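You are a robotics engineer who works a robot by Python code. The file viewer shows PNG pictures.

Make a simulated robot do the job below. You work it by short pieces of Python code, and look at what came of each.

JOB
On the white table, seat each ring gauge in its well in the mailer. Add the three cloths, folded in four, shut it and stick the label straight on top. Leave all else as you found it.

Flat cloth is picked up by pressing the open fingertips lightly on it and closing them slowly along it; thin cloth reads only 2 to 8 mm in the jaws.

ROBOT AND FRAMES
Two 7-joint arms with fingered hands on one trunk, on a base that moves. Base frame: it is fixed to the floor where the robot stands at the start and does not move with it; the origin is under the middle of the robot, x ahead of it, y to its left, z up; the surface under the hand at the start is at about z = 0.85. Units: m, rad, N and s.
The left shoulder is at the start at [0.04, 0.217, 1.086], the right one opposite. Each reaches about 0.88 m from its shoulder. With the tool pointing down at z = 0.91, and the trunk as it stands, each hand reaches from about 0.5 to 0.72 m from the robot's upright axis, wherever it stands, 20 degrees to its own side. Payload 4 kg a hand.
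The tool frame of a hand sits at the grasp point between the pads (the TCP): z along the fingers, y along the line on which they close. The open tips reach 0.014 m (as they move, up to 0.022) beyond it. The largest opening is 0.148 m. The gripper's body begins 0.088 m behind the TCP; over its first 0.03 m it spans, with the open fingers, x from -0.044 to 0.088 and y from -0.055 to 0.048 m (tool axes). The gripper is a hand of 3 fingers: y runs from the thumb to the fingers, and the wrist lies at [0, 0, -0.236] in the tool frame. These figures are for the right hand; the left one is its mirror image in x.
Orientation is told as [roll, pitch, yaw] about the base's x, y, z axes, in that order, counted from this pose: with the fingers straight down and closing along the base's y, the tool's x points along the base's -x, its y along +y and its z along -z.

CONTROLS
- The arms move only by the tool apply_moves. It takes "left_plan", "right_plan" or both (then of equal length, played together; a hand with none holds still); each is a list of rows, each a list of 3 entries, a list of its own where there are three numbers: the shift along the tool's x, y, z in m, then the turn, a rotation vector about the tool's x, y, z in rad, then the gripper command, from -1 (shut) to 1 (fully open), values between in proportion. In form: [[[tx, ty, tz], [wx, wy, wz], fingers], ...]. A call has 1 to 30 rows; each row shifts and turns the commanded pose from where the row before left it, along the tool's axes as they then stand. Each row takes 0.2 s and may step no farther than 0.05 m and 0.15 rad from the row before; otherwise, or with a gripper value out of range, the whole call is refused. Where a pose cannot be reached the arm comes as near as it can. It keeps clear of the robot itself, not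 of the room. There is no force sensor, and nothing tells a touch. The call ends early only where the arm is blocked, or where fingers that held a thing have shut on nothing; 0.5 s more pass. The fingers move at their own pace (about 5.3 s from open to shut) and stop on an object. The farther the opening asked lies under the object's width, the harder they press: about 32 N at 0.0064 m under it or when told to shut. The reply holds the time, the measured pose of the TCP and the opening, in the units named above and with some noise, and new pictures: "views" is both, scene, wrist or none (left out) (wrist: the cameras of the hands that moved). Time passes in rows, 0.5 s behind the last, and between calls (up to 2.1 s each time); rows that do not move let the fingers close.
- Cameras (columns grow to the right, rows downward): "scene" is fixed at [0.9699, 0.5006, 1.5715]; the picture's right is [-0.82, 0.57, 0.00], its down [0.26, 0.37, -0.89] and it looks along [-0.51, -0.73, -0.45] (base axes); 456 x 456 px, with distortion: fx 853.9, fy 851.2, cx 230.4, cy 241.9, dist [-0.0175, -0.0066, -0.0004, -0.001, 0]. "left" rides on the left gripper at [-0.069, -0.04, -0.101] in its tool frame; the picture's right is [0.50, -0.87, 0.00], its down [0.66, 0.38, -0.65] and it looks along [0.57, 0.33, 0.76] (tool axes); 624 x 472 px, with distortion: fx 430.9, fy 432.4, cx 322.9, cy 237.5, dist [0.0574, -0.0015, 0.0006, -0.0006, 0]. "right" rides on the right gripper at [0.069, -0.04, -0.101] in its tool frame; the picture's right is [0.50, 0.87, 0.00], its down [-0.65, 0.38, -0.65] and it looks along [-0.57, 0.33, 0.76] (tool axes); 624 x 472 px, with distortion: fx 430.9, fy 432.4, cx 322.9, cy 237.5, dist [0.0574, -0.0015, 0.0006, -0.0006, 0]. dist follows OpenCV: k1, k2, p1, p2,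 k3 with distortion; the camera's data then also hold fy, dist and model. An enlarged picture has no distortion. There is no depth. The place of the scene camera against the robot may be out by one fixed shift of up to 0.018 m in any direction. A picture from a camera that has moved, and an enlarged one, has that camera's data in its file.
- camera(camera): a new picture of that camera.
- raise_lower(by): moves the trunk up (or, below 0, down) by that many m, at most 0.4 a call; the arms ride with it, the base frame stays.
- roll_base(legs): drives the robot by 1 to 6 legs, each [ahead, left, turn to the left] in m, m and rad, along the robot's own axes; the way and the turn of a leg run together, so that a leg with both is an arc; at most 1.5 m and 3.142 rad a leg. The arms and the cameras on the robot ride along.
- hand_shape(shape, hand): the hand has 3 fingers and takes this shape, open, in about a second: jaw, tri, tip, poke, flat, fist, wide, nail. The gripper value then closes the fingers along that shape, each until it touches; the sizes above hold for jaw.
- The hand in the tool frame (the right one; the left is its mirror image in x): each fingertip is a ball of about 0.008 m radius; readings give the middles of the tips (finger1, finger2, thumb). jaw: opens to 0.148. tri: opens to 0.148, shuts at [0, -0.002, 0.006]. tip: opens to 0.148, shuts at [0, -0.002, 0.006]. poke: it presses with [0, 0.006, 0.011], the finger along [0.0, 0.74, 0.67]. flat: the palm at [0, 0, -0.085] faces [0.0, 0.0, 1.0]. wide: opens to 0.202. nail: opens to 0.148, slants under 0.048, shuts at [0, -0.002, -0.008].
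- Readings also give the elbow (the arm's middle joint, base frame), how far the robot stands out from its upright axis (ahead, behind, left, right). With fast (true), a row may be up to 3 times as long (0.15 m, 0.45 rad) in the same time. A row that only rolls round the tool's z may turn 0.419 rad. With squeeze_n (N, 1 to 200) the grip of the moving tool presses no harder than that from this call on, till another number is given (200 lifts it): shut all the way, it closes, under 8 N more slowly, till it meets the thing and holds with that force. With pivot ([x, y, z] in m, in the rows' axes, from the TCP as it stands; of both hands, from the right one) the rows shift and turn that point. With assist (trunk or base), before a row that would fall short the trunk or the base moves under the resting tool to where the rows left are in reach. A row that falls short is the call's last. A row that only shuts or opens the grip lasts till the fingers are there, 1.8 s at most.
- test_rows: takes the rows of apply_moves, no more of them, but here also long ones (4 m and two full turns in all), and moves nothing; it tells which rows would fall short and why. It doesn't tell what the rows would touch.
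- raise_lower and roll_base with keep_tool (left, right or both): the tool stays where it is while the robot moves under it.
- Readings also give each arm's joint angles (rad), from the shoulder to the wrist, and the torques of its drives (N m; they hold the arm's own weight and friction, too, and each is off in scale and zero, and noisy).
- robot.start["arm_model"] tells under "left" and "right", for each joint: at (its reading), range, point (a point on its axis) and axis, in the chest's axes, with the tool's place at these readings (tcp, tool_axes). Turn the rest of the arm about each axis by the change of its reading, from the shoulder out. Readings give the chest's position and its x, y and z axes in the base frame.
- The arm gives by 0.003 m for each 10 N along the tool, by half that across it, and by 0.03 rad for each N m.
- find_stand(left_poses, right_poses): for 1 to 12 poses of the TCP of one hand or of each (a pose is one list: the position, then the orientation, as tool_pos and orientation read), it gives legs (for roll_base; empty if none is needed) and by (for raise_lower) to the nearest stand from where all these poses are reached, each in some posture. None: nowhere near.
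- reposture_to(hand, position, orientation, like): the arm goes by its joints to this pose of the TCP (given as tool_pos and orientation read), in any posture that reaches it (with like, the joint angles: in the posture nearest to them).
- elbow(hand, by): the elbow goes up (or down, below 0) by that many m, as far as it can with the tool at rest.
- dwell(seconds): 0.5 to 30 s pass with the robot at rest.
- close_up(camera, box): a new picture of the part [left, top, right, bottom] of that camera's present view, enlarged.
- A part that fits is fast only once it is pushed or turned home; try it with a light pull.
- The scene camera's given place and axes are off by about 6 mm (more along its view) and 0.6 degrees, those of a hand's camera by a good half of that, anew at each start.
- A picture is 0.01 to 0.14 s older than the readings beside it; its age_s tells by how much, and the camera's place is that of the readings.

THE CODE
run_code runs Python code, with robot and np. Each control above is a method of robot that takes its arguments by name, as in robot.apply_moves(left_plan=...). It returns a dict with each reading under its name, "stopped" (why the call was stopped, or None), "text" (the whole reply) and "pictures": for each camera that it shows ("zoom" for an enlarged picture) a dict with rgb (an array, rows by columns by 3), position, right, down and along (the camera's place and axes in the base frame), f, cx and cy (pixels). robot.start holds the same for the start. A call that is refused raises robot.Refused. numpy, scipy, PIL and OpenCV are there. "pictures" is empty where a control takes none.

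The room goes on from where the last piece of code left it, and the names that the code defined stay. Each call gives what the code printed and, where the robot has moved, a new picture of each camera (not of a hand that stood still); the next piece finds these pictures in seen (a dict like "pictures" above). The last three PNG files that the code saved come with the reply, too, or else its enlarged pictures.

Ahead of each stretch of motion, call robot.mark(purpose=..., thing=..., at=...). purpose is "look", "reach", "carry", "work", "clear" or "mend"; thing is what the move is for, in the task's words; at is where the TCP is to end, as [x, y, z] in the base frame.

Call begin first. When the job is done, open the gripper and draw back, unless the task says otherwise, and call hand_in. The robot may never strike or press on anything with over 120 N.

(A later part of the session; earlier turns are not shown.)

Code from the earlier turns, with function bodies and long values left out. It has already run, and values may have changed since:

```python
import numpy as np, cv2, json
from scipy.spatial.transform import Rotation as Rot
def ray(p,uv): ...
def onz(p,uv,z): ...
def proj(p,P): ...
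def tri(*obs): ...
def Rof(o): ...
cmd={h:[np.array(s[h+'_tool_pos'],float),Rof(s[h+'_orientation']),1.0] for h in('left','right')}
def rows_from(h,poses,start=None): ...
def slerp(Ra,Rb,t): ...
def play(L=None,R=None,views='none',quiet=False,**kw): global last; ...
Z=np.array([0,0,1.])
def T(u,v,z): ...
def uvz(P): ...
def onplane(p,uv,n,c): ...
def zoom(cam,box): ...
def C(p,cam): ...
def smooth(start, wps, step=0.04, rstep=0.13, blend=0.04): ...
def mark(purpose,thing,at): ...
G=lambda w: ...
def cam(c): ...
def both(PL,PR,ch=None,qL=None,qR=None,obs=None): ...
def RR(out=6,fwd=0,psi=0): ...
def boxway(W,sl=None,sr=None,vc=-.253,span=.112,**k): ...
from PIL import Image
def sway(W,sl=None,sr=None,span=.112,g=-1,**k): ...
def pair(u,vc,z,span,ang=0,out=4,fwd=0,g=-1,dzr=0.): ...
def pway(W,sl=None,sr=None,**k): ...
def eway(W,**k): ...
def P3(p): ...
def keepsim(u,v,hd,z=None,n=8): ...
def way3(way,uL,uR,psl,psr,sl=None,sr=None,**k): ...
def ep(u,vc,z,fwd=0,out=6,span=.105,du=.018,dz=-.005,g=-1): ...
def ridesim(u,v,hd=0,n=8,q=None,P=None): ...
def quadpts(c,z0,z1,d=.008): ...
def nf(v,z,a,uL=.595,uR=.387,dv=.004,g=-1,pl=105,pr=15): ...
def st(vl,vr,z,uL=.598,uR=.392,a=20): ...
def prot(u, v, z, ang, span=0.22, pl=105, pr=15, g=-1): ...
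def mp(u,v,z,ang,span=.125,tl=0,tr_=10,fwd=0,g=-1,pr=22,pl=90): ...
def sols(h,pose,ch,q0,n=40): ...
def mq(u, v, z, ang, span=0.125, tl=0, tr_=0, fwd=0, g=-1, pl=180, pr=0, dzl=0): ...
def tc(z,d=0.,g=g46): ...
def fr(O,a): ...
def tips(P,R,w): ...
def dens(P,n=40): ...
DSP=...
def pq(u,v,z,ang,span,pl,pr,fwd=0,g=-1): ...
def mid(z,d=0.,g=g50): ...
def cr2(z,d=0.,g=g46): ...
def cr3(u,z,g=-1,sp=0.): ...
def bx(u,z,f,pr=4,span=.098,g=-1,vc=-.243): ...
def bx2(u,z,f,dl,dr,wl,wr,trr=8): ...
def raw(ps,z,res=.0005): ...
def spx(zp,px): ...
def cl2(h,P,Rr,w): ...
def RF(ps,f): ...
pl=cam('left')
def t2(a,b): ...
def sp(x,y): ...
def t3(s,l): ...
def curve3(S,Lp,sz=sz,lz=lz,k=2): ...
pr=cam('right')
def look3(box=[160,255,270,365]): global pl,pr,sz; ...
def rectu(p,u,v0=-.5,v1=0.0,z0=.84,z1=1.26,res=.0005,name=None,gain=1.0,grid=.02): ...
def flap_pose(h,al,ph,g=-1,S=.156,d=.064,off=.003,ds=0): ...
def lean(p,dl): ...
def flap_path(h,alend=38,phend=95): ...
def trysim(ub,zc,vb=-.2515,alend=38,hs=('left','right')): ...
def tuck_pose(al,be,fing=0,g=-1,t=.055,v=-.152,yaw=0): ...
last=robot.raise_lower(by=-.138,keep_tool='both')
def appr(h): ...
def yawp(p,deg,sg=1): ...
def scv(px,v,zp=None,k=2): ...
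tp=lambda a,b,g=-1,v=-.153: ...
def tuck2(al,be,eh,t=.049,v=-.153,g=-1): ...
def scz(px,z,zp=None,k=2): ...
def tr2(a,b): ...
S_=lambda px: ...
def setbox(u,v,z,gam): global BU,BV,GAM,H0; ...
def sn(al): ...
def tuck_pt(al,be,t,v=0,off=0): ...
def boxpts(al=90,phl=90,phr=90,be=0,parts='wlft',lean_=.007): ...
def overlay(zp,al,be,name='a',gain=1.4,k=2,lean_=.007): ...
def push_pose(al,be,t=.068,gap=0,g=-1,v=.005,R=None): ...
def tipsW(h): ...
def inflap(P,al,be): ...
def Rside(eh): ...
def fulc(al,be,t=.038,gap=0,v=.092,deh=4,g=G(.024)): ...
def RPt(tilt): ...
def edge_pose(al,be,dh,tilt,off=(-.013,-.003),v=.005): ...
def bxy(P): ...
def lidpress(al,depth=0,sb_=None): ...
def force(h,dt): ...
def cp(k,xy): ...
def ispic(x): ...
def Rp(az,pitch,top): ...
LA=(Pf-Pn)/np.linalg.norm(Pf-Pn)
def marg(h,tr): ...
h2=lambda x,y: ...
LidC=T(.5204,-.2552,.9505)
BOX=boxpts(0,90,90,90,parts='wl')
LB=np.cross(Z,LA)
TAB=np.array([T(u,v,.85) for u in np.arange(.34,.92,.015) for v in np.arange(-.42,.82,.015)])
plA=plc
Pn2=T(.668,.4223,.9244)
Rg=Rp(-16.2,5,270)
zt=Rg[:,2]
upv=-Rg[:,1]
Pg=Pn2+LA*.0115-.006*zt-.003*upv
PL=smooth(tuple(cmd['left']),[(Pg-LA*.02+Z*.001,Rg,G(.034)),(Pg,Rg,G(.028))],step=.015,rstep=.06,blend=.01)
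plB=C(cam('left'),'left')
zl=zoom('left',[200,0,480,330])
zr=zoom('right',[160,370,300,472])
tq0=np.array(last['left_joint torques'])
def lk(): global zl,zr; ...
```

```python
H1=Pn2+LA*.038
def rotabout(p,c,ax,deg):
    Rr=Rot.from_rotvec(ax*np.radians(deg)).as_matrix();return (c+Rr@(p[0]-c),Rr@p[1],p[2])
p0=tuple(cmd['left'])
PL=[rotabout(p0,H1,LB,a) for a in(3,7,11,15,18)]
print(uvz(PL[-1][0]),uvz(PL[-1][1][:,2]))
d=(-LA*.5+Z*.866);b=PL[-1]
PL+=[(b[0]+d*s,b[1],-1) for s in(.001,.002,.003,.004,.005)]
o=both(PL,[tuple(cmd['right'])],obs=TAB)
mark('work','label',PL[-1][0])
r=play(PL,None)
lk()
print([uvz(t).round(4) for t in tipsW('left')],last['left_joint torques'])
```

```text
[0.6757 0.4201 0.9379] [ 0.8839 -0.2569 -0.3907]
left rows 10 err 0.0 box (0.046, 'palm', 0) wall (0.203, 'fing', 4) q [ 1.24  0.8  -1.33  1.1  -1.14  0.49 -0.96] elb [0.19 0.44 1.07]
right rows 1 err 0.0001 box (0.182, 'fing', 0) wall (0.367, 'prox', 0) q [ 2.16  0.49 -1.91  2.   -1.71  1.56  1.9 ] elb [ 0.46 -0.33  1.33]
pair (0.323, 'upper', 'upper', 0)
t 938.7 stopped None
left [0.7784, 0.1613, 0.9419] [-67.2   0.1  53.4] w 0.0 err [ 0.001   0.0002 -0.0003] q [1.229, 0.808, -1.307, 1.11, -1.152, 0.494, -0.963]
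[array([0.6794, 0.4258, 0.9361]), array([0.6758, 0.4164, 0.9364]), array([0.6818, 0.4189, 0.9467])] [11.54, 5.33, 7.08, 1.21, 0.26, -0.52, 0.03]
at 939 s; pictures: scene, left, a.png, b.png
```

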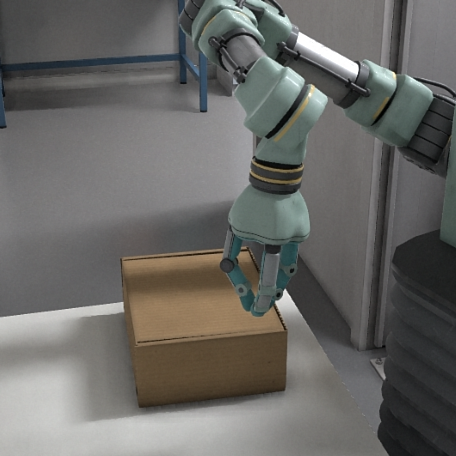

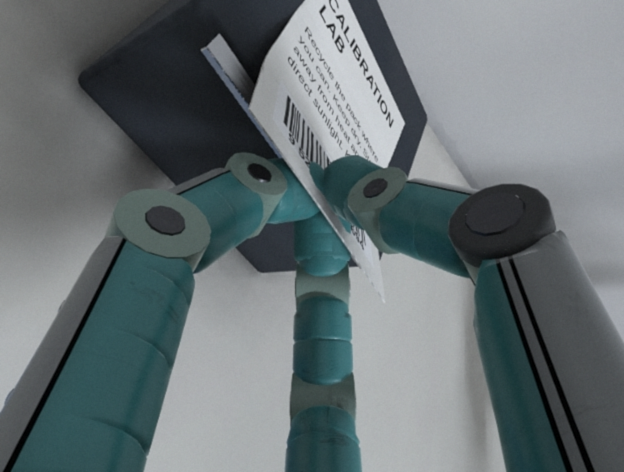

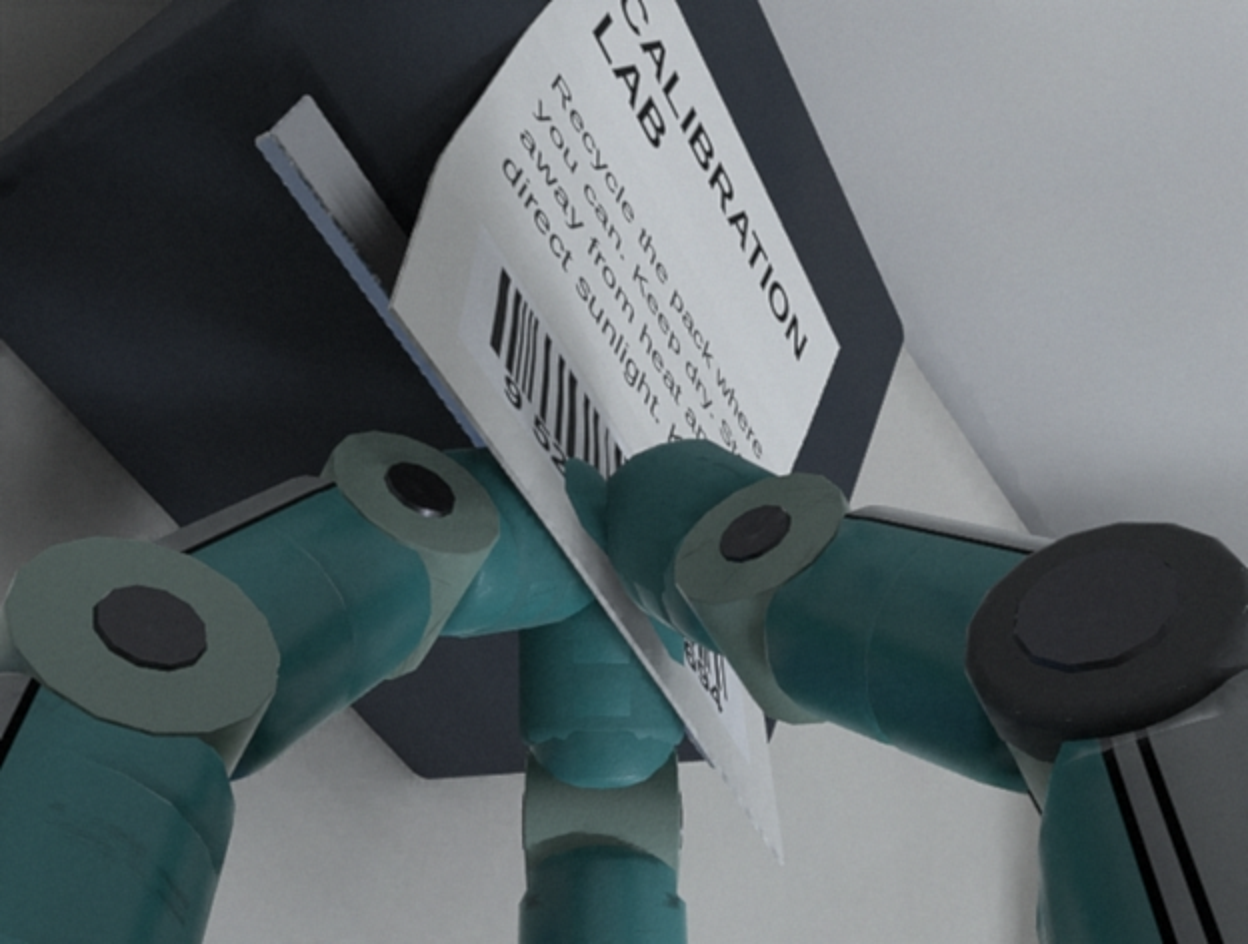

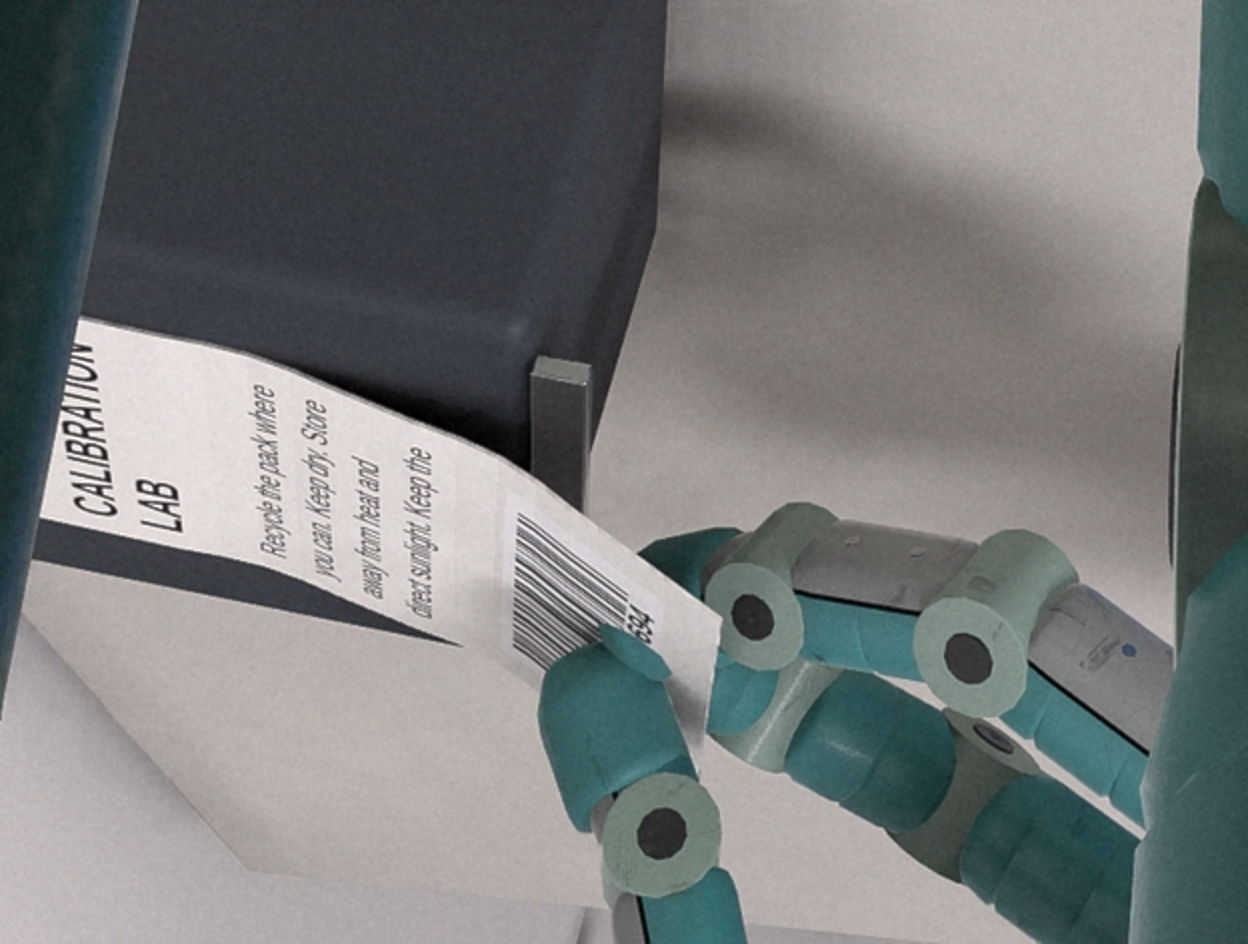

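```python
b=tuple(cmd['left'])
PL=[(b[0]+Z*z,b[1],-1) for z in(.002,.005,.009,.014,.021,.03,.042,.056,.07,.082,.09)]
o=both(PL,[tuple(cmd['right'])],obs=TAB)
mark('carry','label',PL[-1][0])
r=play(PL,None)
look3()
zr=zoom('right',[140,350,302,472]);Image.fromarray(zr['rgb']).resize((1248,944)).save('a.png')
print([uvz(t).round(4) for t in tipsW('left')],last['left_joint torques'])
```

```text
left rows 11 err 0.0001 box (0.079, 'fing', 0) wall (0.205, 'fing', 0) q [ 1.45  0.84 -1.44  1.18 -1.26  0.56 -0.74] elb [0.19 0.46 1.12]
right rows 1 err 0.0001 box (0.182, 'fing', 0) wall (0.367, 'prox', 0) q [ 2.16  0.49 -1.91  2.   -1.71  1.56  1.9 ] elb [ 0.46 -0.33  1.33]
pair (0.323, 'upper', 'upper', 0)
t 941.4 stopped None
left [0.7783, 0.1609, 1.0317] [-67.2   0.1  53.3] w 0.0 err [ 0.0009 -0.0002 -0.0005] q [1.464, 0.859, -1.461, 1.192, -1.222, 0.548, -0.759]
[array([0.6795, 0.4254, 1.0259]), array([0.6758, 0.4159, 1.0262]), array([0.6819, 0.4185, 1.0365])] [11.46, 3.83, 6.66, 0.67, -0.01, -0.58, 0.11]
at 941 s; pictures: scene, left, b.png, c.png, a.png
```

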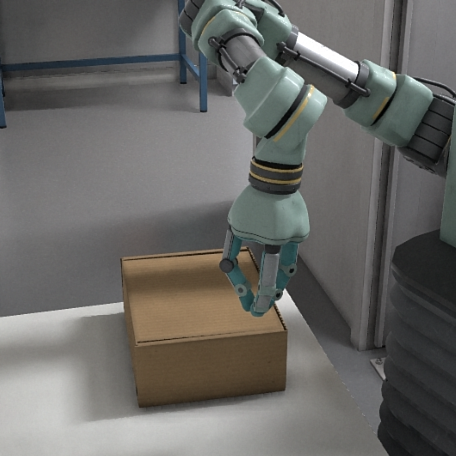

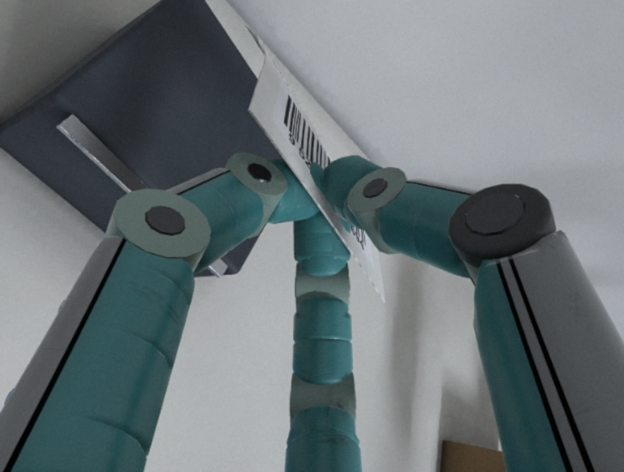

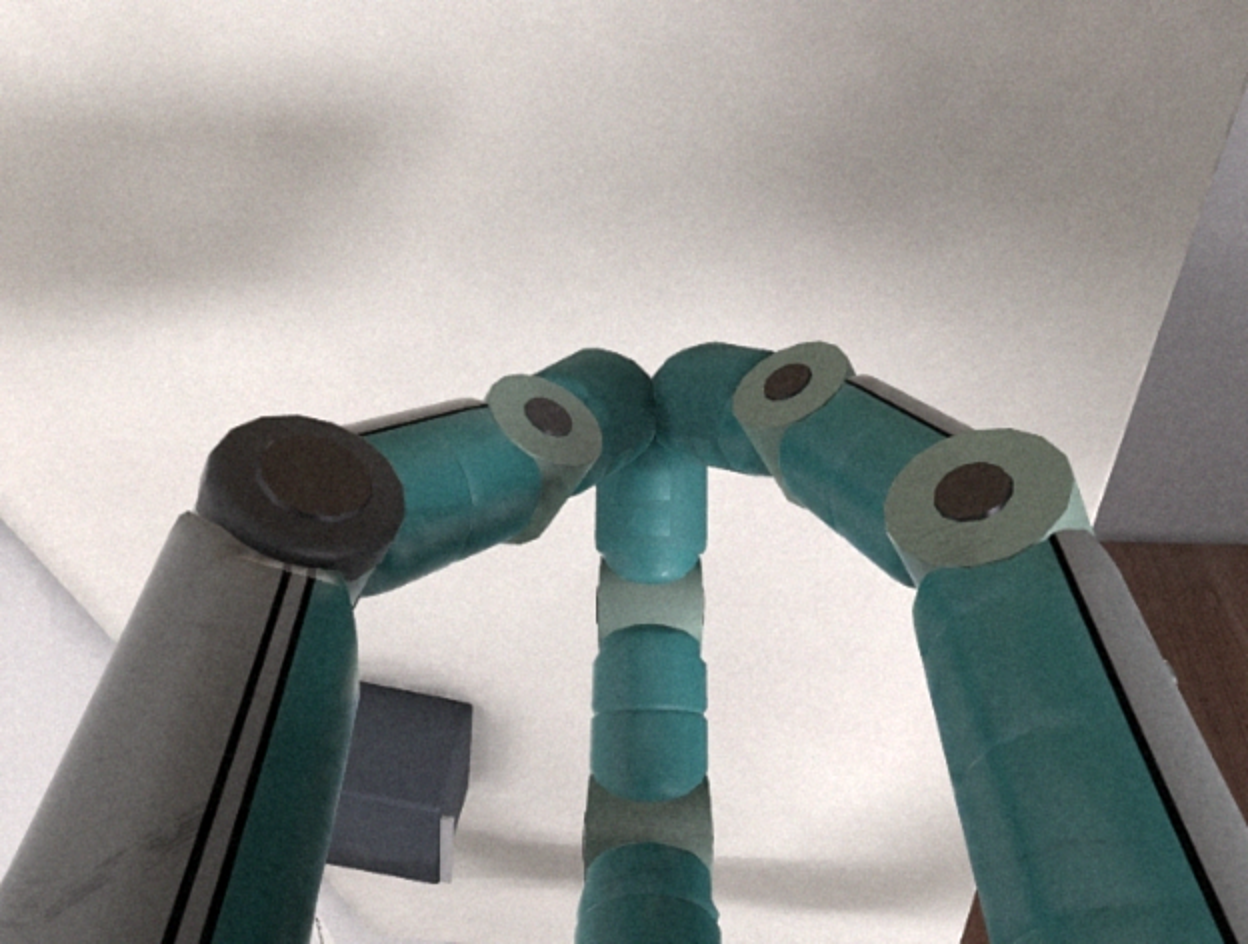

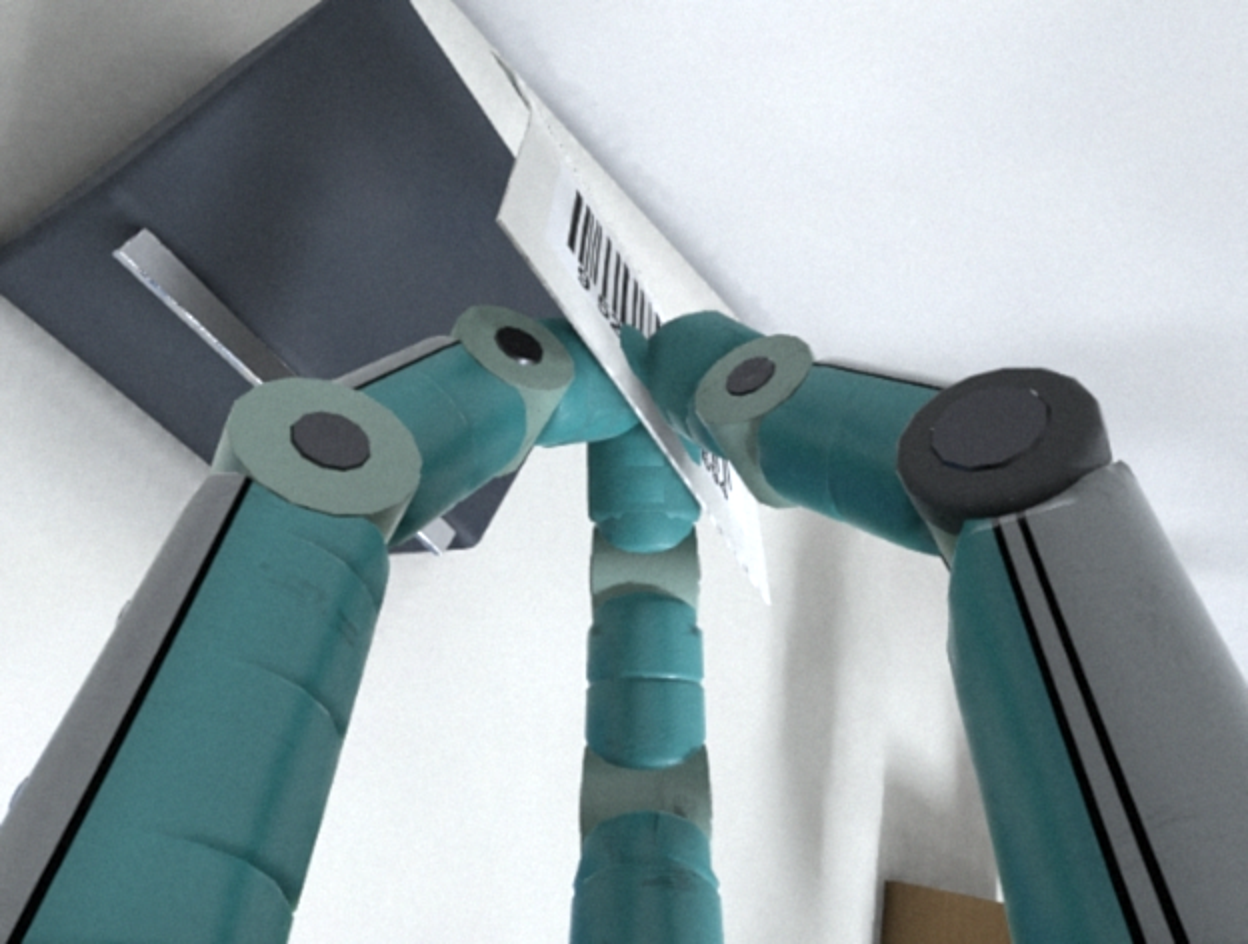

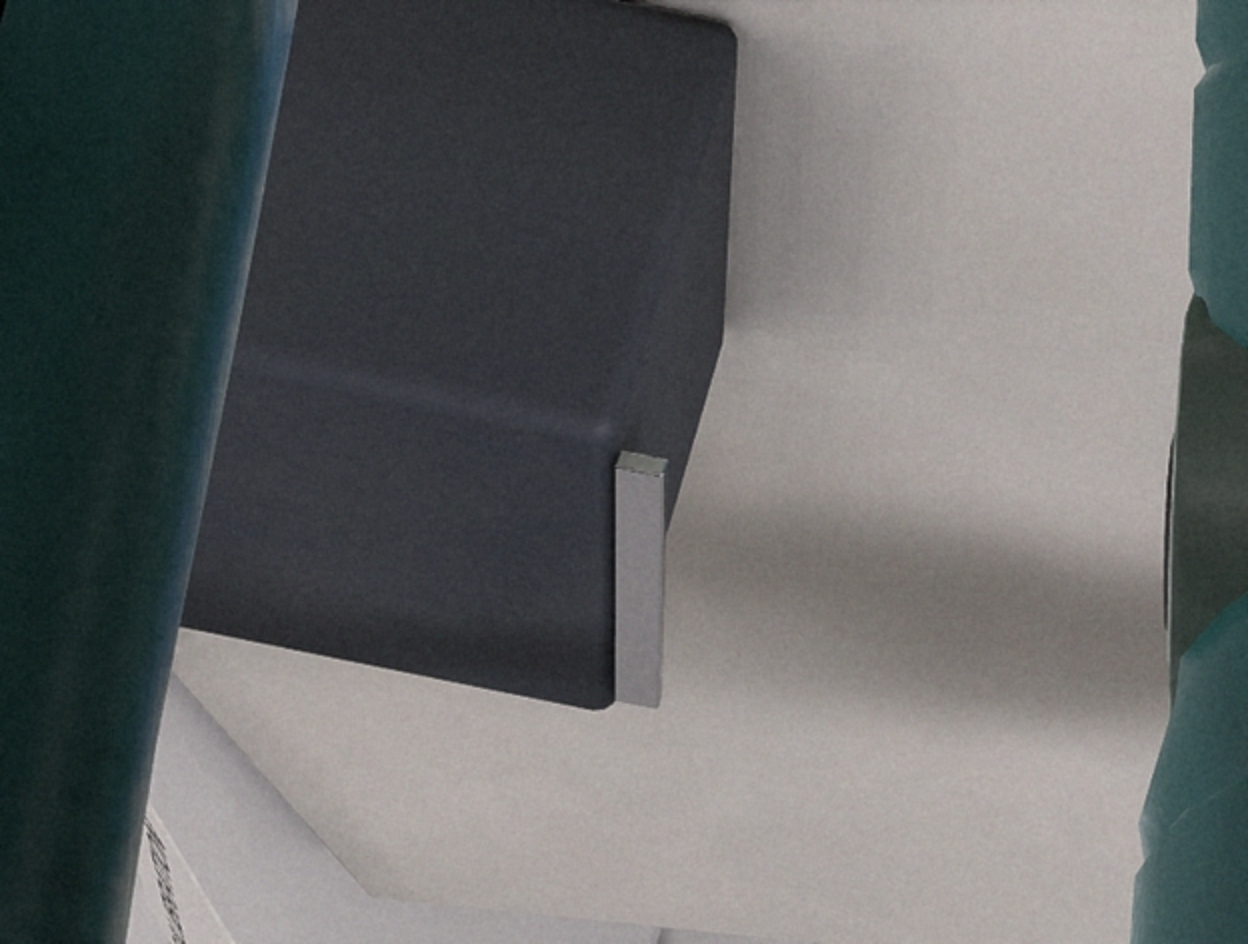

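```python
zl=zoom('left',[200,0,360,121]);Image.fromarray(np.clip((zl['rgb']-60.)*2,0,255).astype(np.uint8)).resize((1248,944)).save('a.png')
zl2=zoom('left',[300,180,460,301+20]);Image.fromarray(np.clip((zl2['rgb']-60.)*2,0,255).astype(np.uint8)).resize((1248,944)).save('b.png')
```

```text
at 941 s; pictures: a.png, b.png
```

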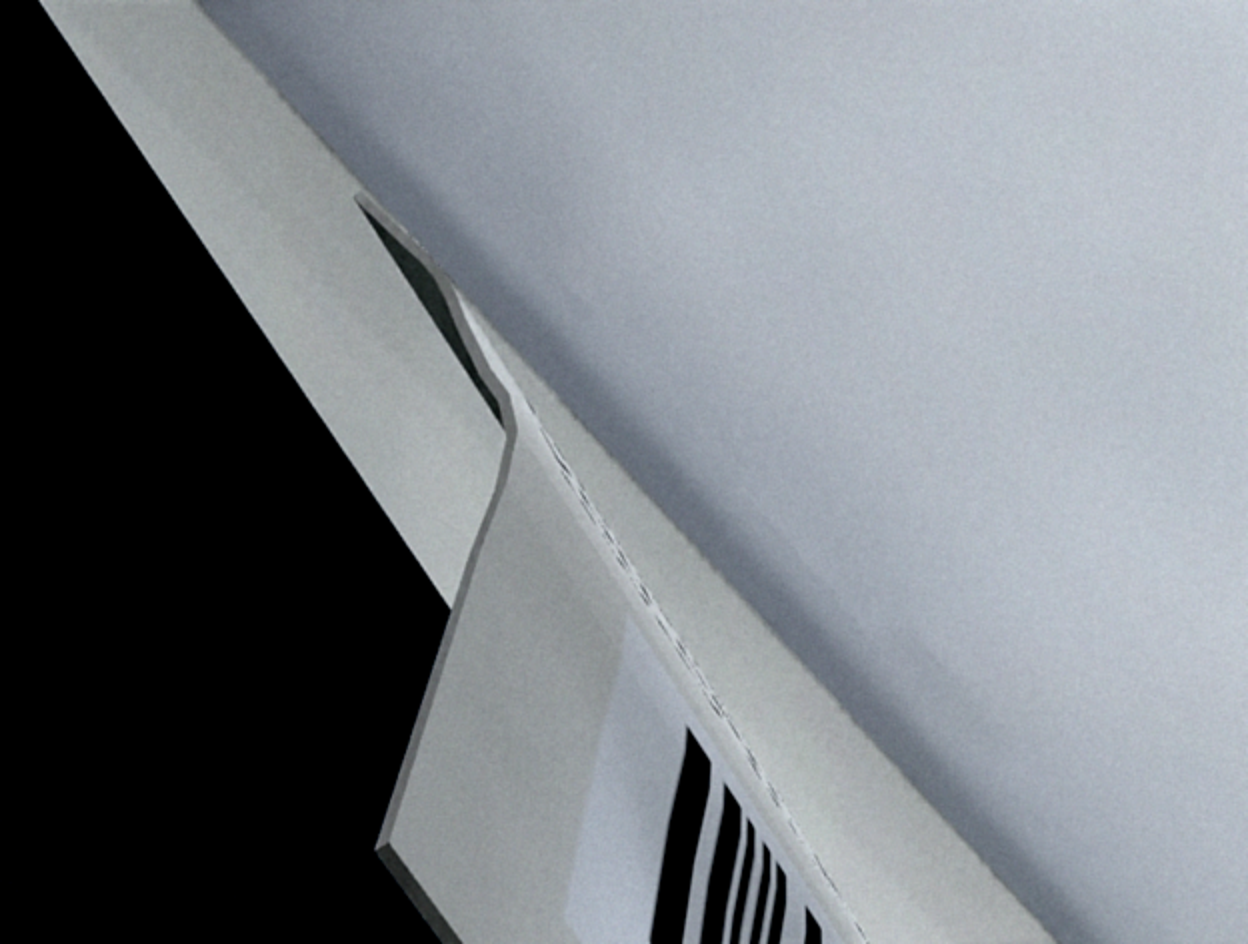

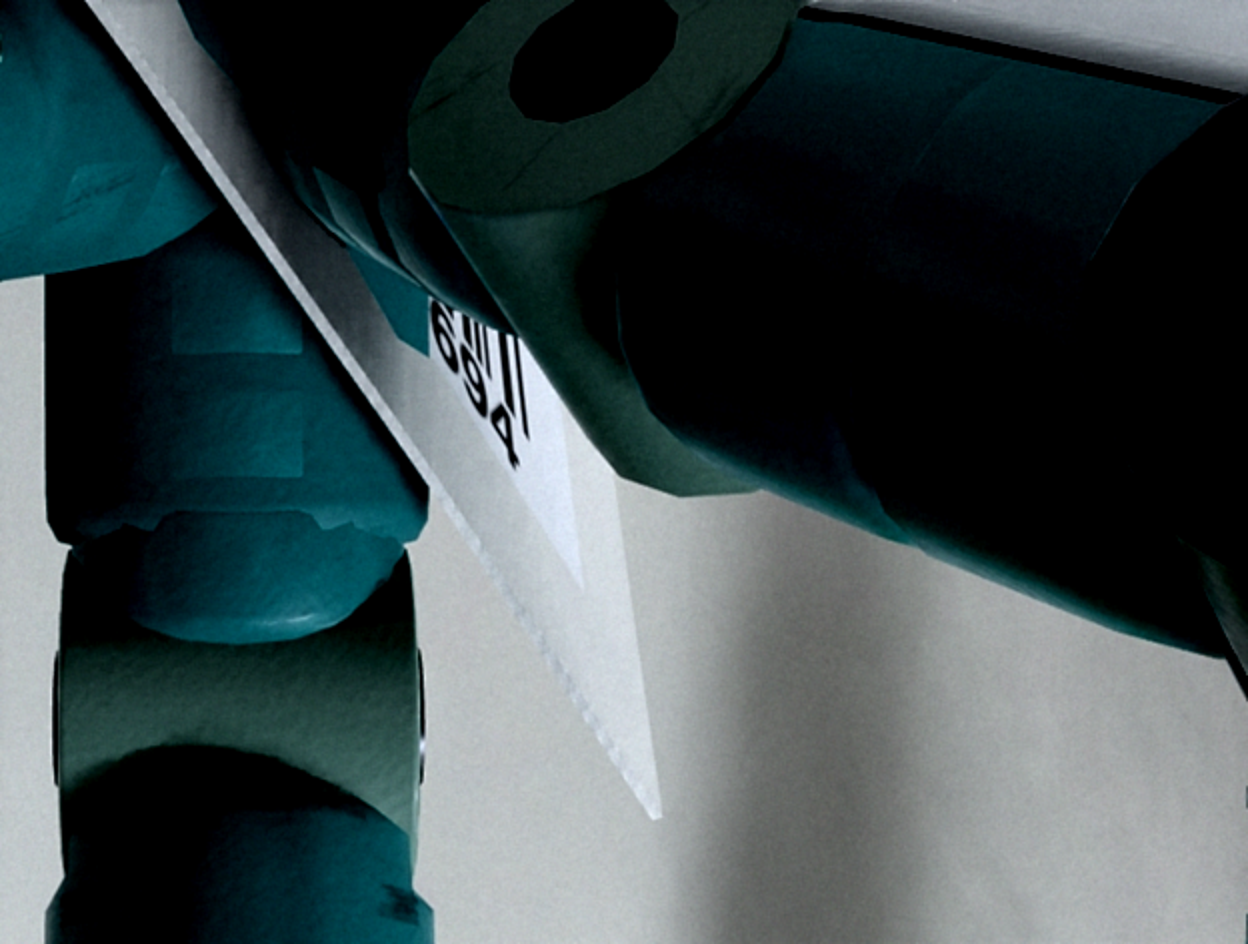

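```python
def zpx(z,x,y): 
    h,w=z['rgb'].shape[:2];return ((x+.5)*w/1248-.5,(y+.5)*h/944-.5)
def toolpose(h): return np.array(last[h+'_tool_pos']),Rof(last[h+'_orientation'])
Pt,Rtl=toolpose('left');zc,zc2=C(zl,'left'),C(zl2,'left')
E=[]
for nm,px in dict(near=(380,848),H1=(510,432),H2=(445,277),far=(358,197)).items():
    X=np.ravel(onplane(zc,zpx(zl,*px),Rtl[:,0],Pt-Rtl[:,0]*.0375));E.append(X);print(nm,((X-Pt)@Rtl).round(4),uvz(X).round(4))
E=np.array(E);d=np.diff(E,axis=0);print(np.linalg.norm(d,axis=1).round(4),np.degrees(np.arcsin(d[:,2]/np.linalg.norm(d,axis=1))).round(1))
X=np.ravel(onplane(zc2,zpx(zl2,656,820),Rtl[:,0],Pt+Rtl[:,0]*.0385));print('nearR',((X-Pt)@Rtl).round(4))
```

```text
near [1.3929 1.8254 4.688 ] [ 3.7461 -1.9435 -2.4644]
H1 [1.3929 1.8172 6.4909] [ 5.3431 -2.4154 -3.1553]
H2 [1.3929 2.2033 8.1098] [ 6.6306 -2.7967 -4.1384]
far [1.3929 2.7233 9.7065] [ 7.8489 -3.1579 -5.2363]
[1.8029 1.6643 1.6793] [-22.5 -36.2 -40.8]
nearR [1.3475 0.4685 1.1631]
at 941 s; pictures: none, as the robot has not moved
```

```python
def onpl(p,uv,n,X0):
    d=ray(p,uv)[0];o=np.array(p['position']);return o+d*((X0-o)@n)/(d@n)
E=[]
for nm,px in dict(near=(380,848),H1=(510,432),H2=(445,277),far=(358,197)).items():
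    X=onpl(zc,zpx(zl,*px),Rtl[:,0],Pt-Rtl[:,0]*.0375);E.append(X);print(nm,((X-Pt)@Rtl).round(4),uvz(X).round(4))
E=np.array(E);d=np.diff(E,axis=0);print(np.linalg.norm(d,axis=1).round(4),np.degrees(np.arcsin(d[:,2]/np.linalg.norm(d,axis=1))).round(1))
X=onpl(zc2,zpx(zl2,656,820),Rtl[:,0],Pt+Rtl[:,0]*.0385);print('nearR',((X-Pt)@Rtl).round(4))
```

```text
near [-0.0375 -0.0018 -0.0069] [0.6793 0.4585 1.0359]
H1 [-0.0375 -0.0019  0.0286] [0.7108 0.4492 1.0223]
H2 [-0.0375  0.0057  0.0605] [0.7361 0.4417 1.003 ]
far [-0.0375  0.0159  0.092 ] [0.7601 0.4346 0.9813]
[0.0355 0.0328 0.0331] [-22.5 -36.2 -40.8]
nearR [ 0.0385 -0.0009 -0.0076]
at 941 s; pictures: none, as the robot has not moved
```

```python
Far=LidC-BV*.057
Rpl=Rp(-93.3,23,270)
hovL=Far+BV*.092+Z*.088
hovR=LidC-BV*.10+Z*.10;RR=RF(57,3)
sl,sr=tuple(cmd['left']),tuple(cmd['right'])
W=[((T(.60,.12,1.05),Rp(-60,23,270),-1),(T(.505,-.27,1.055),slerp(sr[1],RR,.7),-1)),
   ((hovL,Rpl,-1),(hovR,RR,-1))]
PL,PR=pway(W,step=.032,rstep=.10,blend=.06)
o=both(PL,PR,obs=np.r_[BOX,DSP])
t=robot.test_rows(left_plan=rows_from('left',PL),right_plan=rows_from('right',PR));print(t['text'][:200])
```

```text
left rows 24 err 0.0 box (0.073, 'fing', 23) wall (0.211, 'fing', 0) q [ 1.44  0.01 -1.45  1.37 -1.12  0.89 -1.17] elb [0.37 0.22 1.11]
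right rows 24 err 0.0001 box (0.084, 'fing', 3) wall (0.337, 'prox', 23) q [ 2.58  1.26 -2.32  2.07 -1.92  1.98  0.95] elb [ 0.33 -0.58  1.26]
pair (0.078, 'fing', 'prox', 23)
every row is in reach
left fingertips at the last pose, as now bent (base frame): [[0.417, -0.394, 1.032], [0.408, -0.388, 1.032], [0.41, -0.395, 1.043]]
right fingertips at the last pose, as now bent
at 941 s; pictures: scene
```

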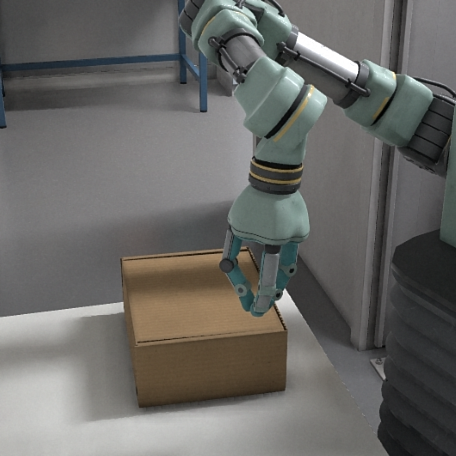

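```python
mark('carry','label',hovL)
r=play(PL,PR)
look3([100,200,310,400])
```

```text
t 947.8 stopped None
left [0.4137, -0.3875, 1.0378] [-66.8  -0.1 -23.5] w 0.0 err [ 0.0001  0.0003 -0.0007] q [1.452, 0.026, -1.457, 1.403, -1.11, 0.867, -1.155]
right [0.3591, -0.5102, 1.0509] [-2.3 -1.6 36.7] w 0.0017 err [-0.0004  0.0013  0.0004] q [2.48, 1.281, -2.171, 2.089, -1.969, 2.058, 0.944]
at 948 s; pictures: scene, right, left, a.png, b.png, c.png
```

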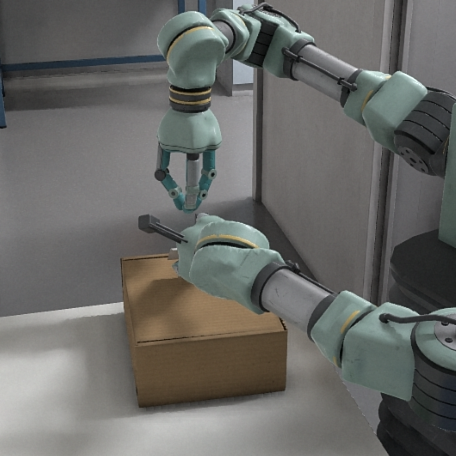

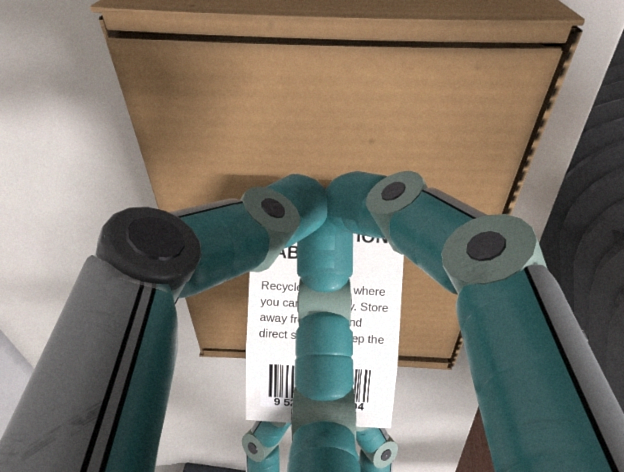

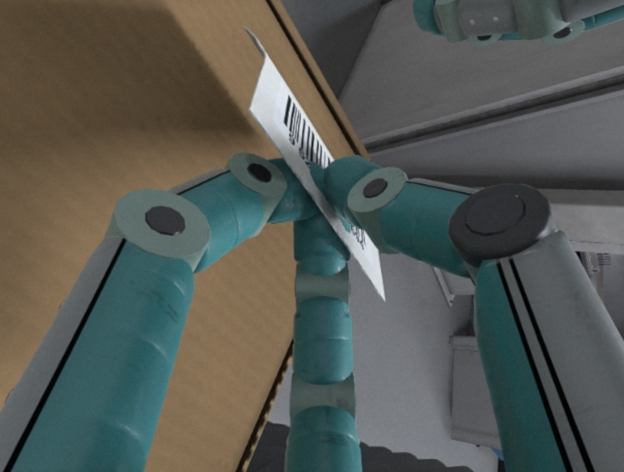

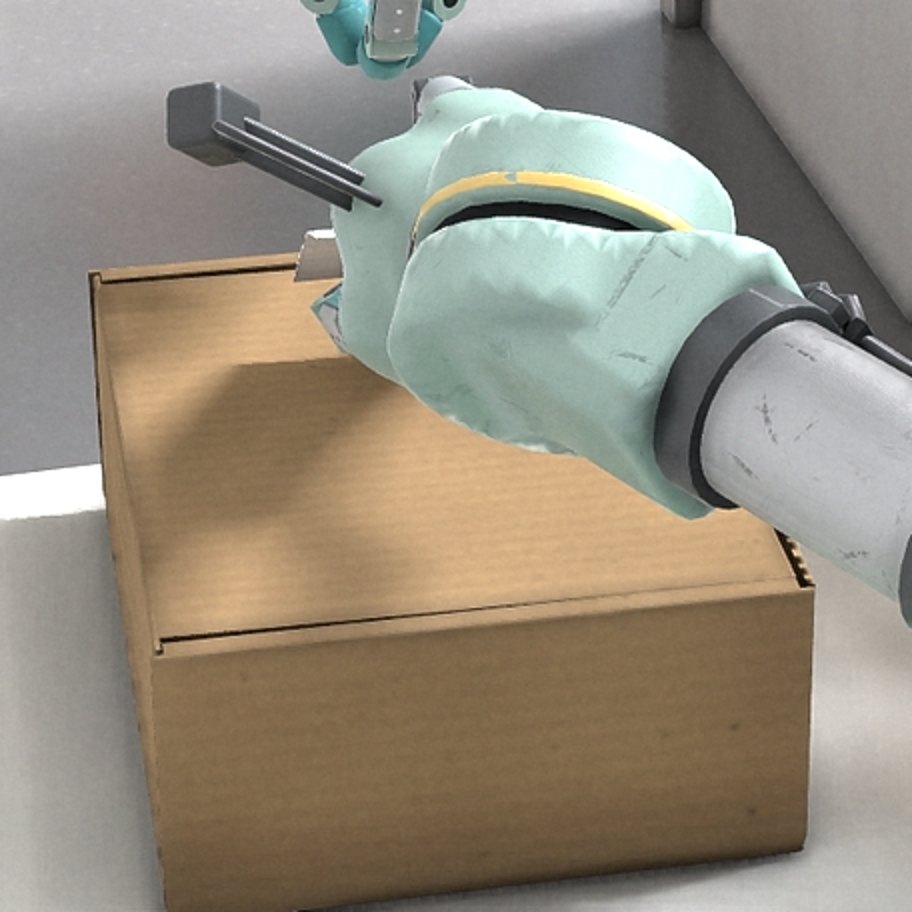

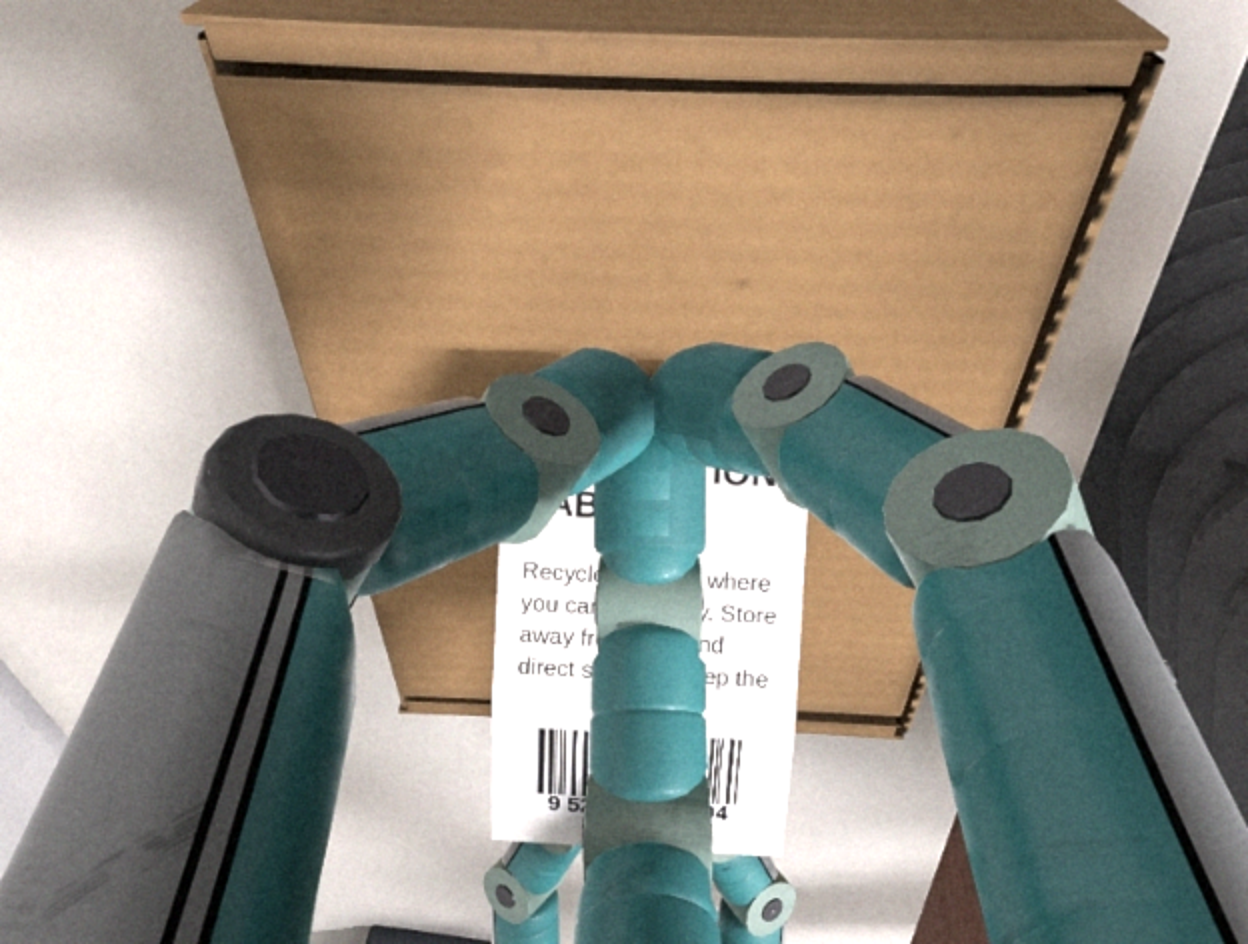

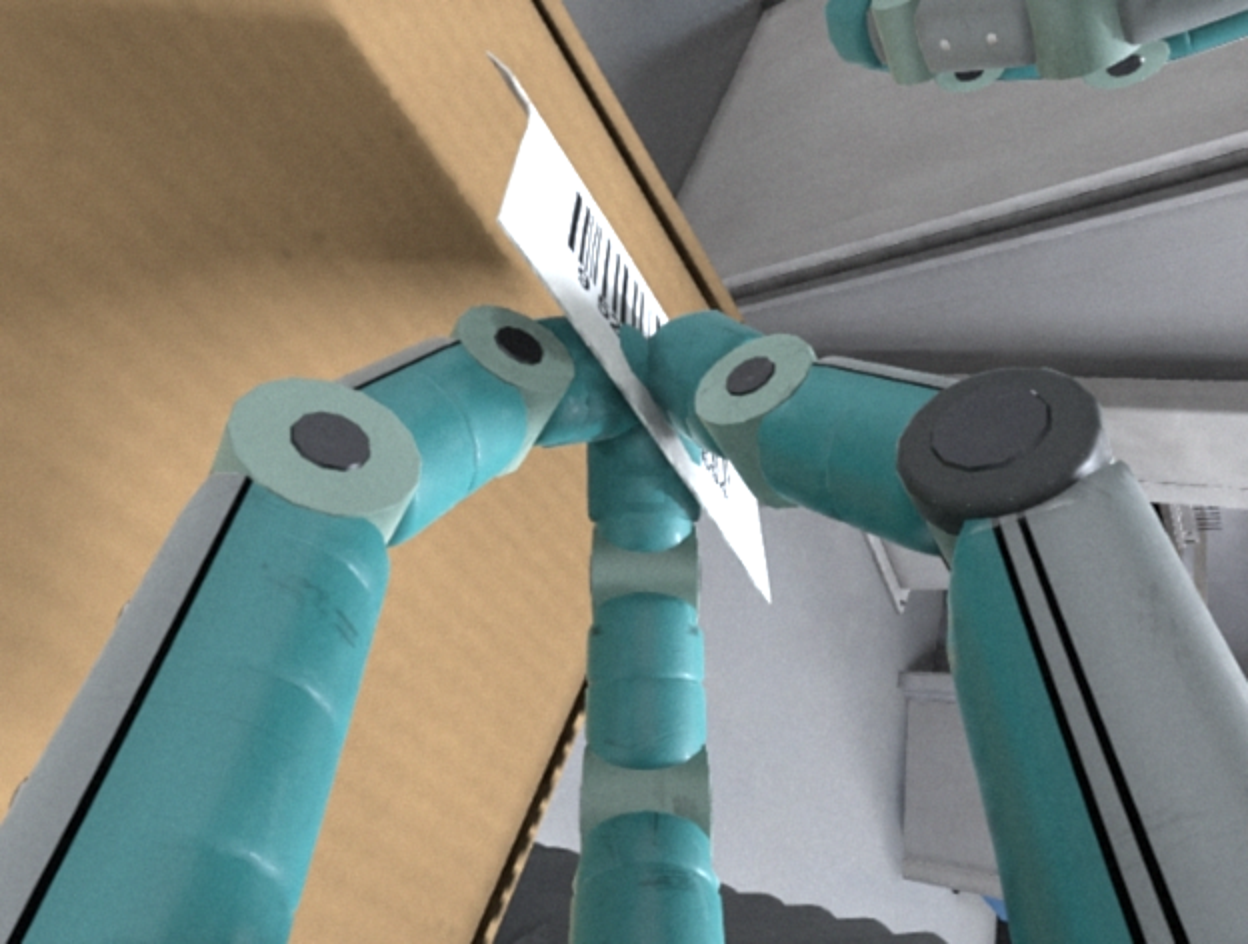

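```python
prc,plc=C(pr,'right'),C(pl,'left')
def bx(P): return np.array([(P-LidC)@BU,(P-LidC)@BV,P[2]]).round(4)
A=tri((prc,h2(491,839)),(plc,h2(498,218)));B=tri((prc,h2(785,856)),(plc,h2(770,603)))
print(bx(A[0]),A[1],bx(B[0]),B[1],np.linalg.norm(A[0]-B[0]),np.degrees(np.arctan2((A[0]-B[0])@BV,(A[0]-B[0])@BU)))
for nm,px in dict(wBR=(183,20),wFR=(1168,43),wBL=(399,711),wFL=(902,739),lidBR=(218,75),lidFR=(1124,96)).items():print(nm,bx(np.ravel(onz(prc,h2(*px),.951))))
# label's long edges: sub-pixel edge points in the right picture, and fit of a 3-link model
g=pr['rgb'].astype(float)[...,2]
def edge(y,x0,x1):
    s=g[y,x0:x1];d=np.abs(np.diff(s));i=d.argmax();w=d[max(i-1,0):i+2];return x0+.5+(np.arange(max(i-1,0),i+2)[:len(w)]*w).sum()/w.sum()
EL=[(edge(y,240,256),y) for y in range(275,350,6)];ER=[(edge(y,392,410),y) for y in range(260,355,6)]
from scipy.optimize import least_squares
def lmodel(x):
    c=LidC+BU*x[0]+BV*x[1]+Z*x[2];Rr=Rot.from_euler('z',x[3]).as_matrix()@Rot.from_rotvec(BV*x[4]).as_matrix();a,b=Rr@(-BV),Rr@BU;zz=Rr@Z
    P=[c]
    for k in range(3):P.append(P[-1]+(np.cos(x[5+k])*a-np.sin(x[5+k])*zz)*.0381)
    return np.array(P)+b*.0381,np.array(P)-b*.0381
def dpoly(p,Q):
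    best=1e9
    for a,b in zip(Q[:-1],Q[1:]):
        t=np.clip((p-a)@(b-a)/((b-a)@(b-a)),0,1);best=min(best,np.linalg.norm(p-a-t*(b-a)))
    return best
pj=lambda p,Q:np.array([np.ravel(proj(p,q)) for q in Q])
def res_(x):
    Lf,Rt_=lmodel(x);a,b=pj(prc,Lf),pj(prc,Rt_);c,d=pj(plc,Lf),pj(plc,Rt_)
    return np.r_[a[0]-h2(491,839),b[0]-h2(785,856),[dpoly(np.array(e),a) for e in EL],[dpoly(np.array(e),b) for e in ER],.3*(c[0]-h2(498,218)),.3*(d[0]-h2(770,603)),.3*(c[1]-h2(530,110)),.3*(c[3]-h2(487,52)),(x[7]-x[6]-.08)*10]
f=least_squares(res_,[0,.04,.09,0,0,.4,.63,.71],x_scale=[.001]*3+[.02]*5);print(f.x[:3].round(4),np.degrees(f.x[3:]).round(2),f.fun.round(1))
for P in zip(*lmodel(f.x)):print(bx(P[0]),bx(P[1]))
print('TCP',bx(np.array(last['left_tool_pos'])))
```

```text
[0.039  0.0416 1.0432] [0.00047831087255535687, 0.00047831087255545174] [-0.0379  0.0415  1.0426] [0.0012930084654848302, 0.001293008465484842] 0.07689399430004262 0.09470553951649535
wBR [ 0.1026 -0.1294  0.951 ]
wFR [-0.1031 -0.1299  0.951 ]
wBL [0.103  0.1273 0.951 ]
wFL [-0.1027  0.1292  0.951 ]
lidBR [ 0.0988 -0.1188  0.951 ]
lidFR [-0.0984 -0.1197  0.951 ]
[0.0002 0.0414 0.0928] [-0.7   0.22 24.43 37.04 42.52] [ 0.3 -0.9 -1.7 -0.1  0.2  0.1  0.   0.1  0.1  0.   0.1  0.1  0.   0.1  0.1  0.3  0.3  0.2  0.1  0.1  0.1  0.1  0.   0.1  0.1  0.   0.2  0.   0.2  0.   0.1  0.1  0.   1.3  0.8  1.6  1.   0.9  0.8  0.4  0.3  0.2]
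[0.0383 0.0409 1.0432] [-0.0379  0.0419  1.0435]
[0.0378 0.0063 1.0274] [-0.0384  0.0072  1.0277]
[ 0.0373 -0.0241  1.0045] [-0.0389 -0.0232  1.0048]
[ 0.0369 -0.0522  0.9787] [-0.0393 -0.0513  0.979 ]
TCP [0.     0.0354 1.0378]
at 948 s; pictures: none, as the robot has not moved
```

```python
Rpl=Rp(-93.1,23,270);Rp2=Rp(-93.1,25,270)
bp=lambda a,b,z:T(0,0,0)+(LidC-Z*LidC[2])+BU*a+BV*b+Z*z
PL=[(bp(0,b,z),slerp(Rpl,Rp2,k),-1) for b,z,k in[(.0345,1.033,0),(.033,1.025,0),(.0315,1.017,0),(.031,1.011,0),(.034,1.004,.2),(.038,.996,.4),(.0412,.988,.6),(.0435,.981,.8),(.045,.976,.9),(.0458,.9725,1)]]
o=both(PL,[tuple(cmd['right'])],obs=BOX)
mark('carry','label',PL[-1][0])
r=play(PL,None)
look3([100,200,310,400]);print([bx(t) for t in tipsW('left')])
```

```text
left rows 10 err 0.0002 box (0.007, 'fing', 9) wall (0.293, 'cam', 9) q [ 1.35  0.03 -1.51  1.35 -1.13  0.87 -1.26] elb [0.36 0.22 1.08]
right rows 1 err 0.0001 box (0.085, 'fing', 0) wall (0.337, 'prox', 0) q [ 2.47  1.28 -2.18  2.07 -1.97  2.05  0.93] elb [ 0.34 -0.58  1.24]
pair (0.081, 'fing', 'prox', 0)
t 950.4 stopped None
left [0.418, -0.3775, 0.9726] [-65.1  -0.2 -23.6] w 0.0 err [0.0001 0.0004 0.0001] q [1.356, 0.042, -1.503, 1.381, -1.145, 0.86, -1.241]
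[array([0.0058, 0.0426, 0.9667]), array([-0.0043,  0.0434,  0.967 ]), array([-0.0003,  0.038 ,  0.9771])]
at 950 s; pictures: scene, left, a.png, b.png, c.png
```

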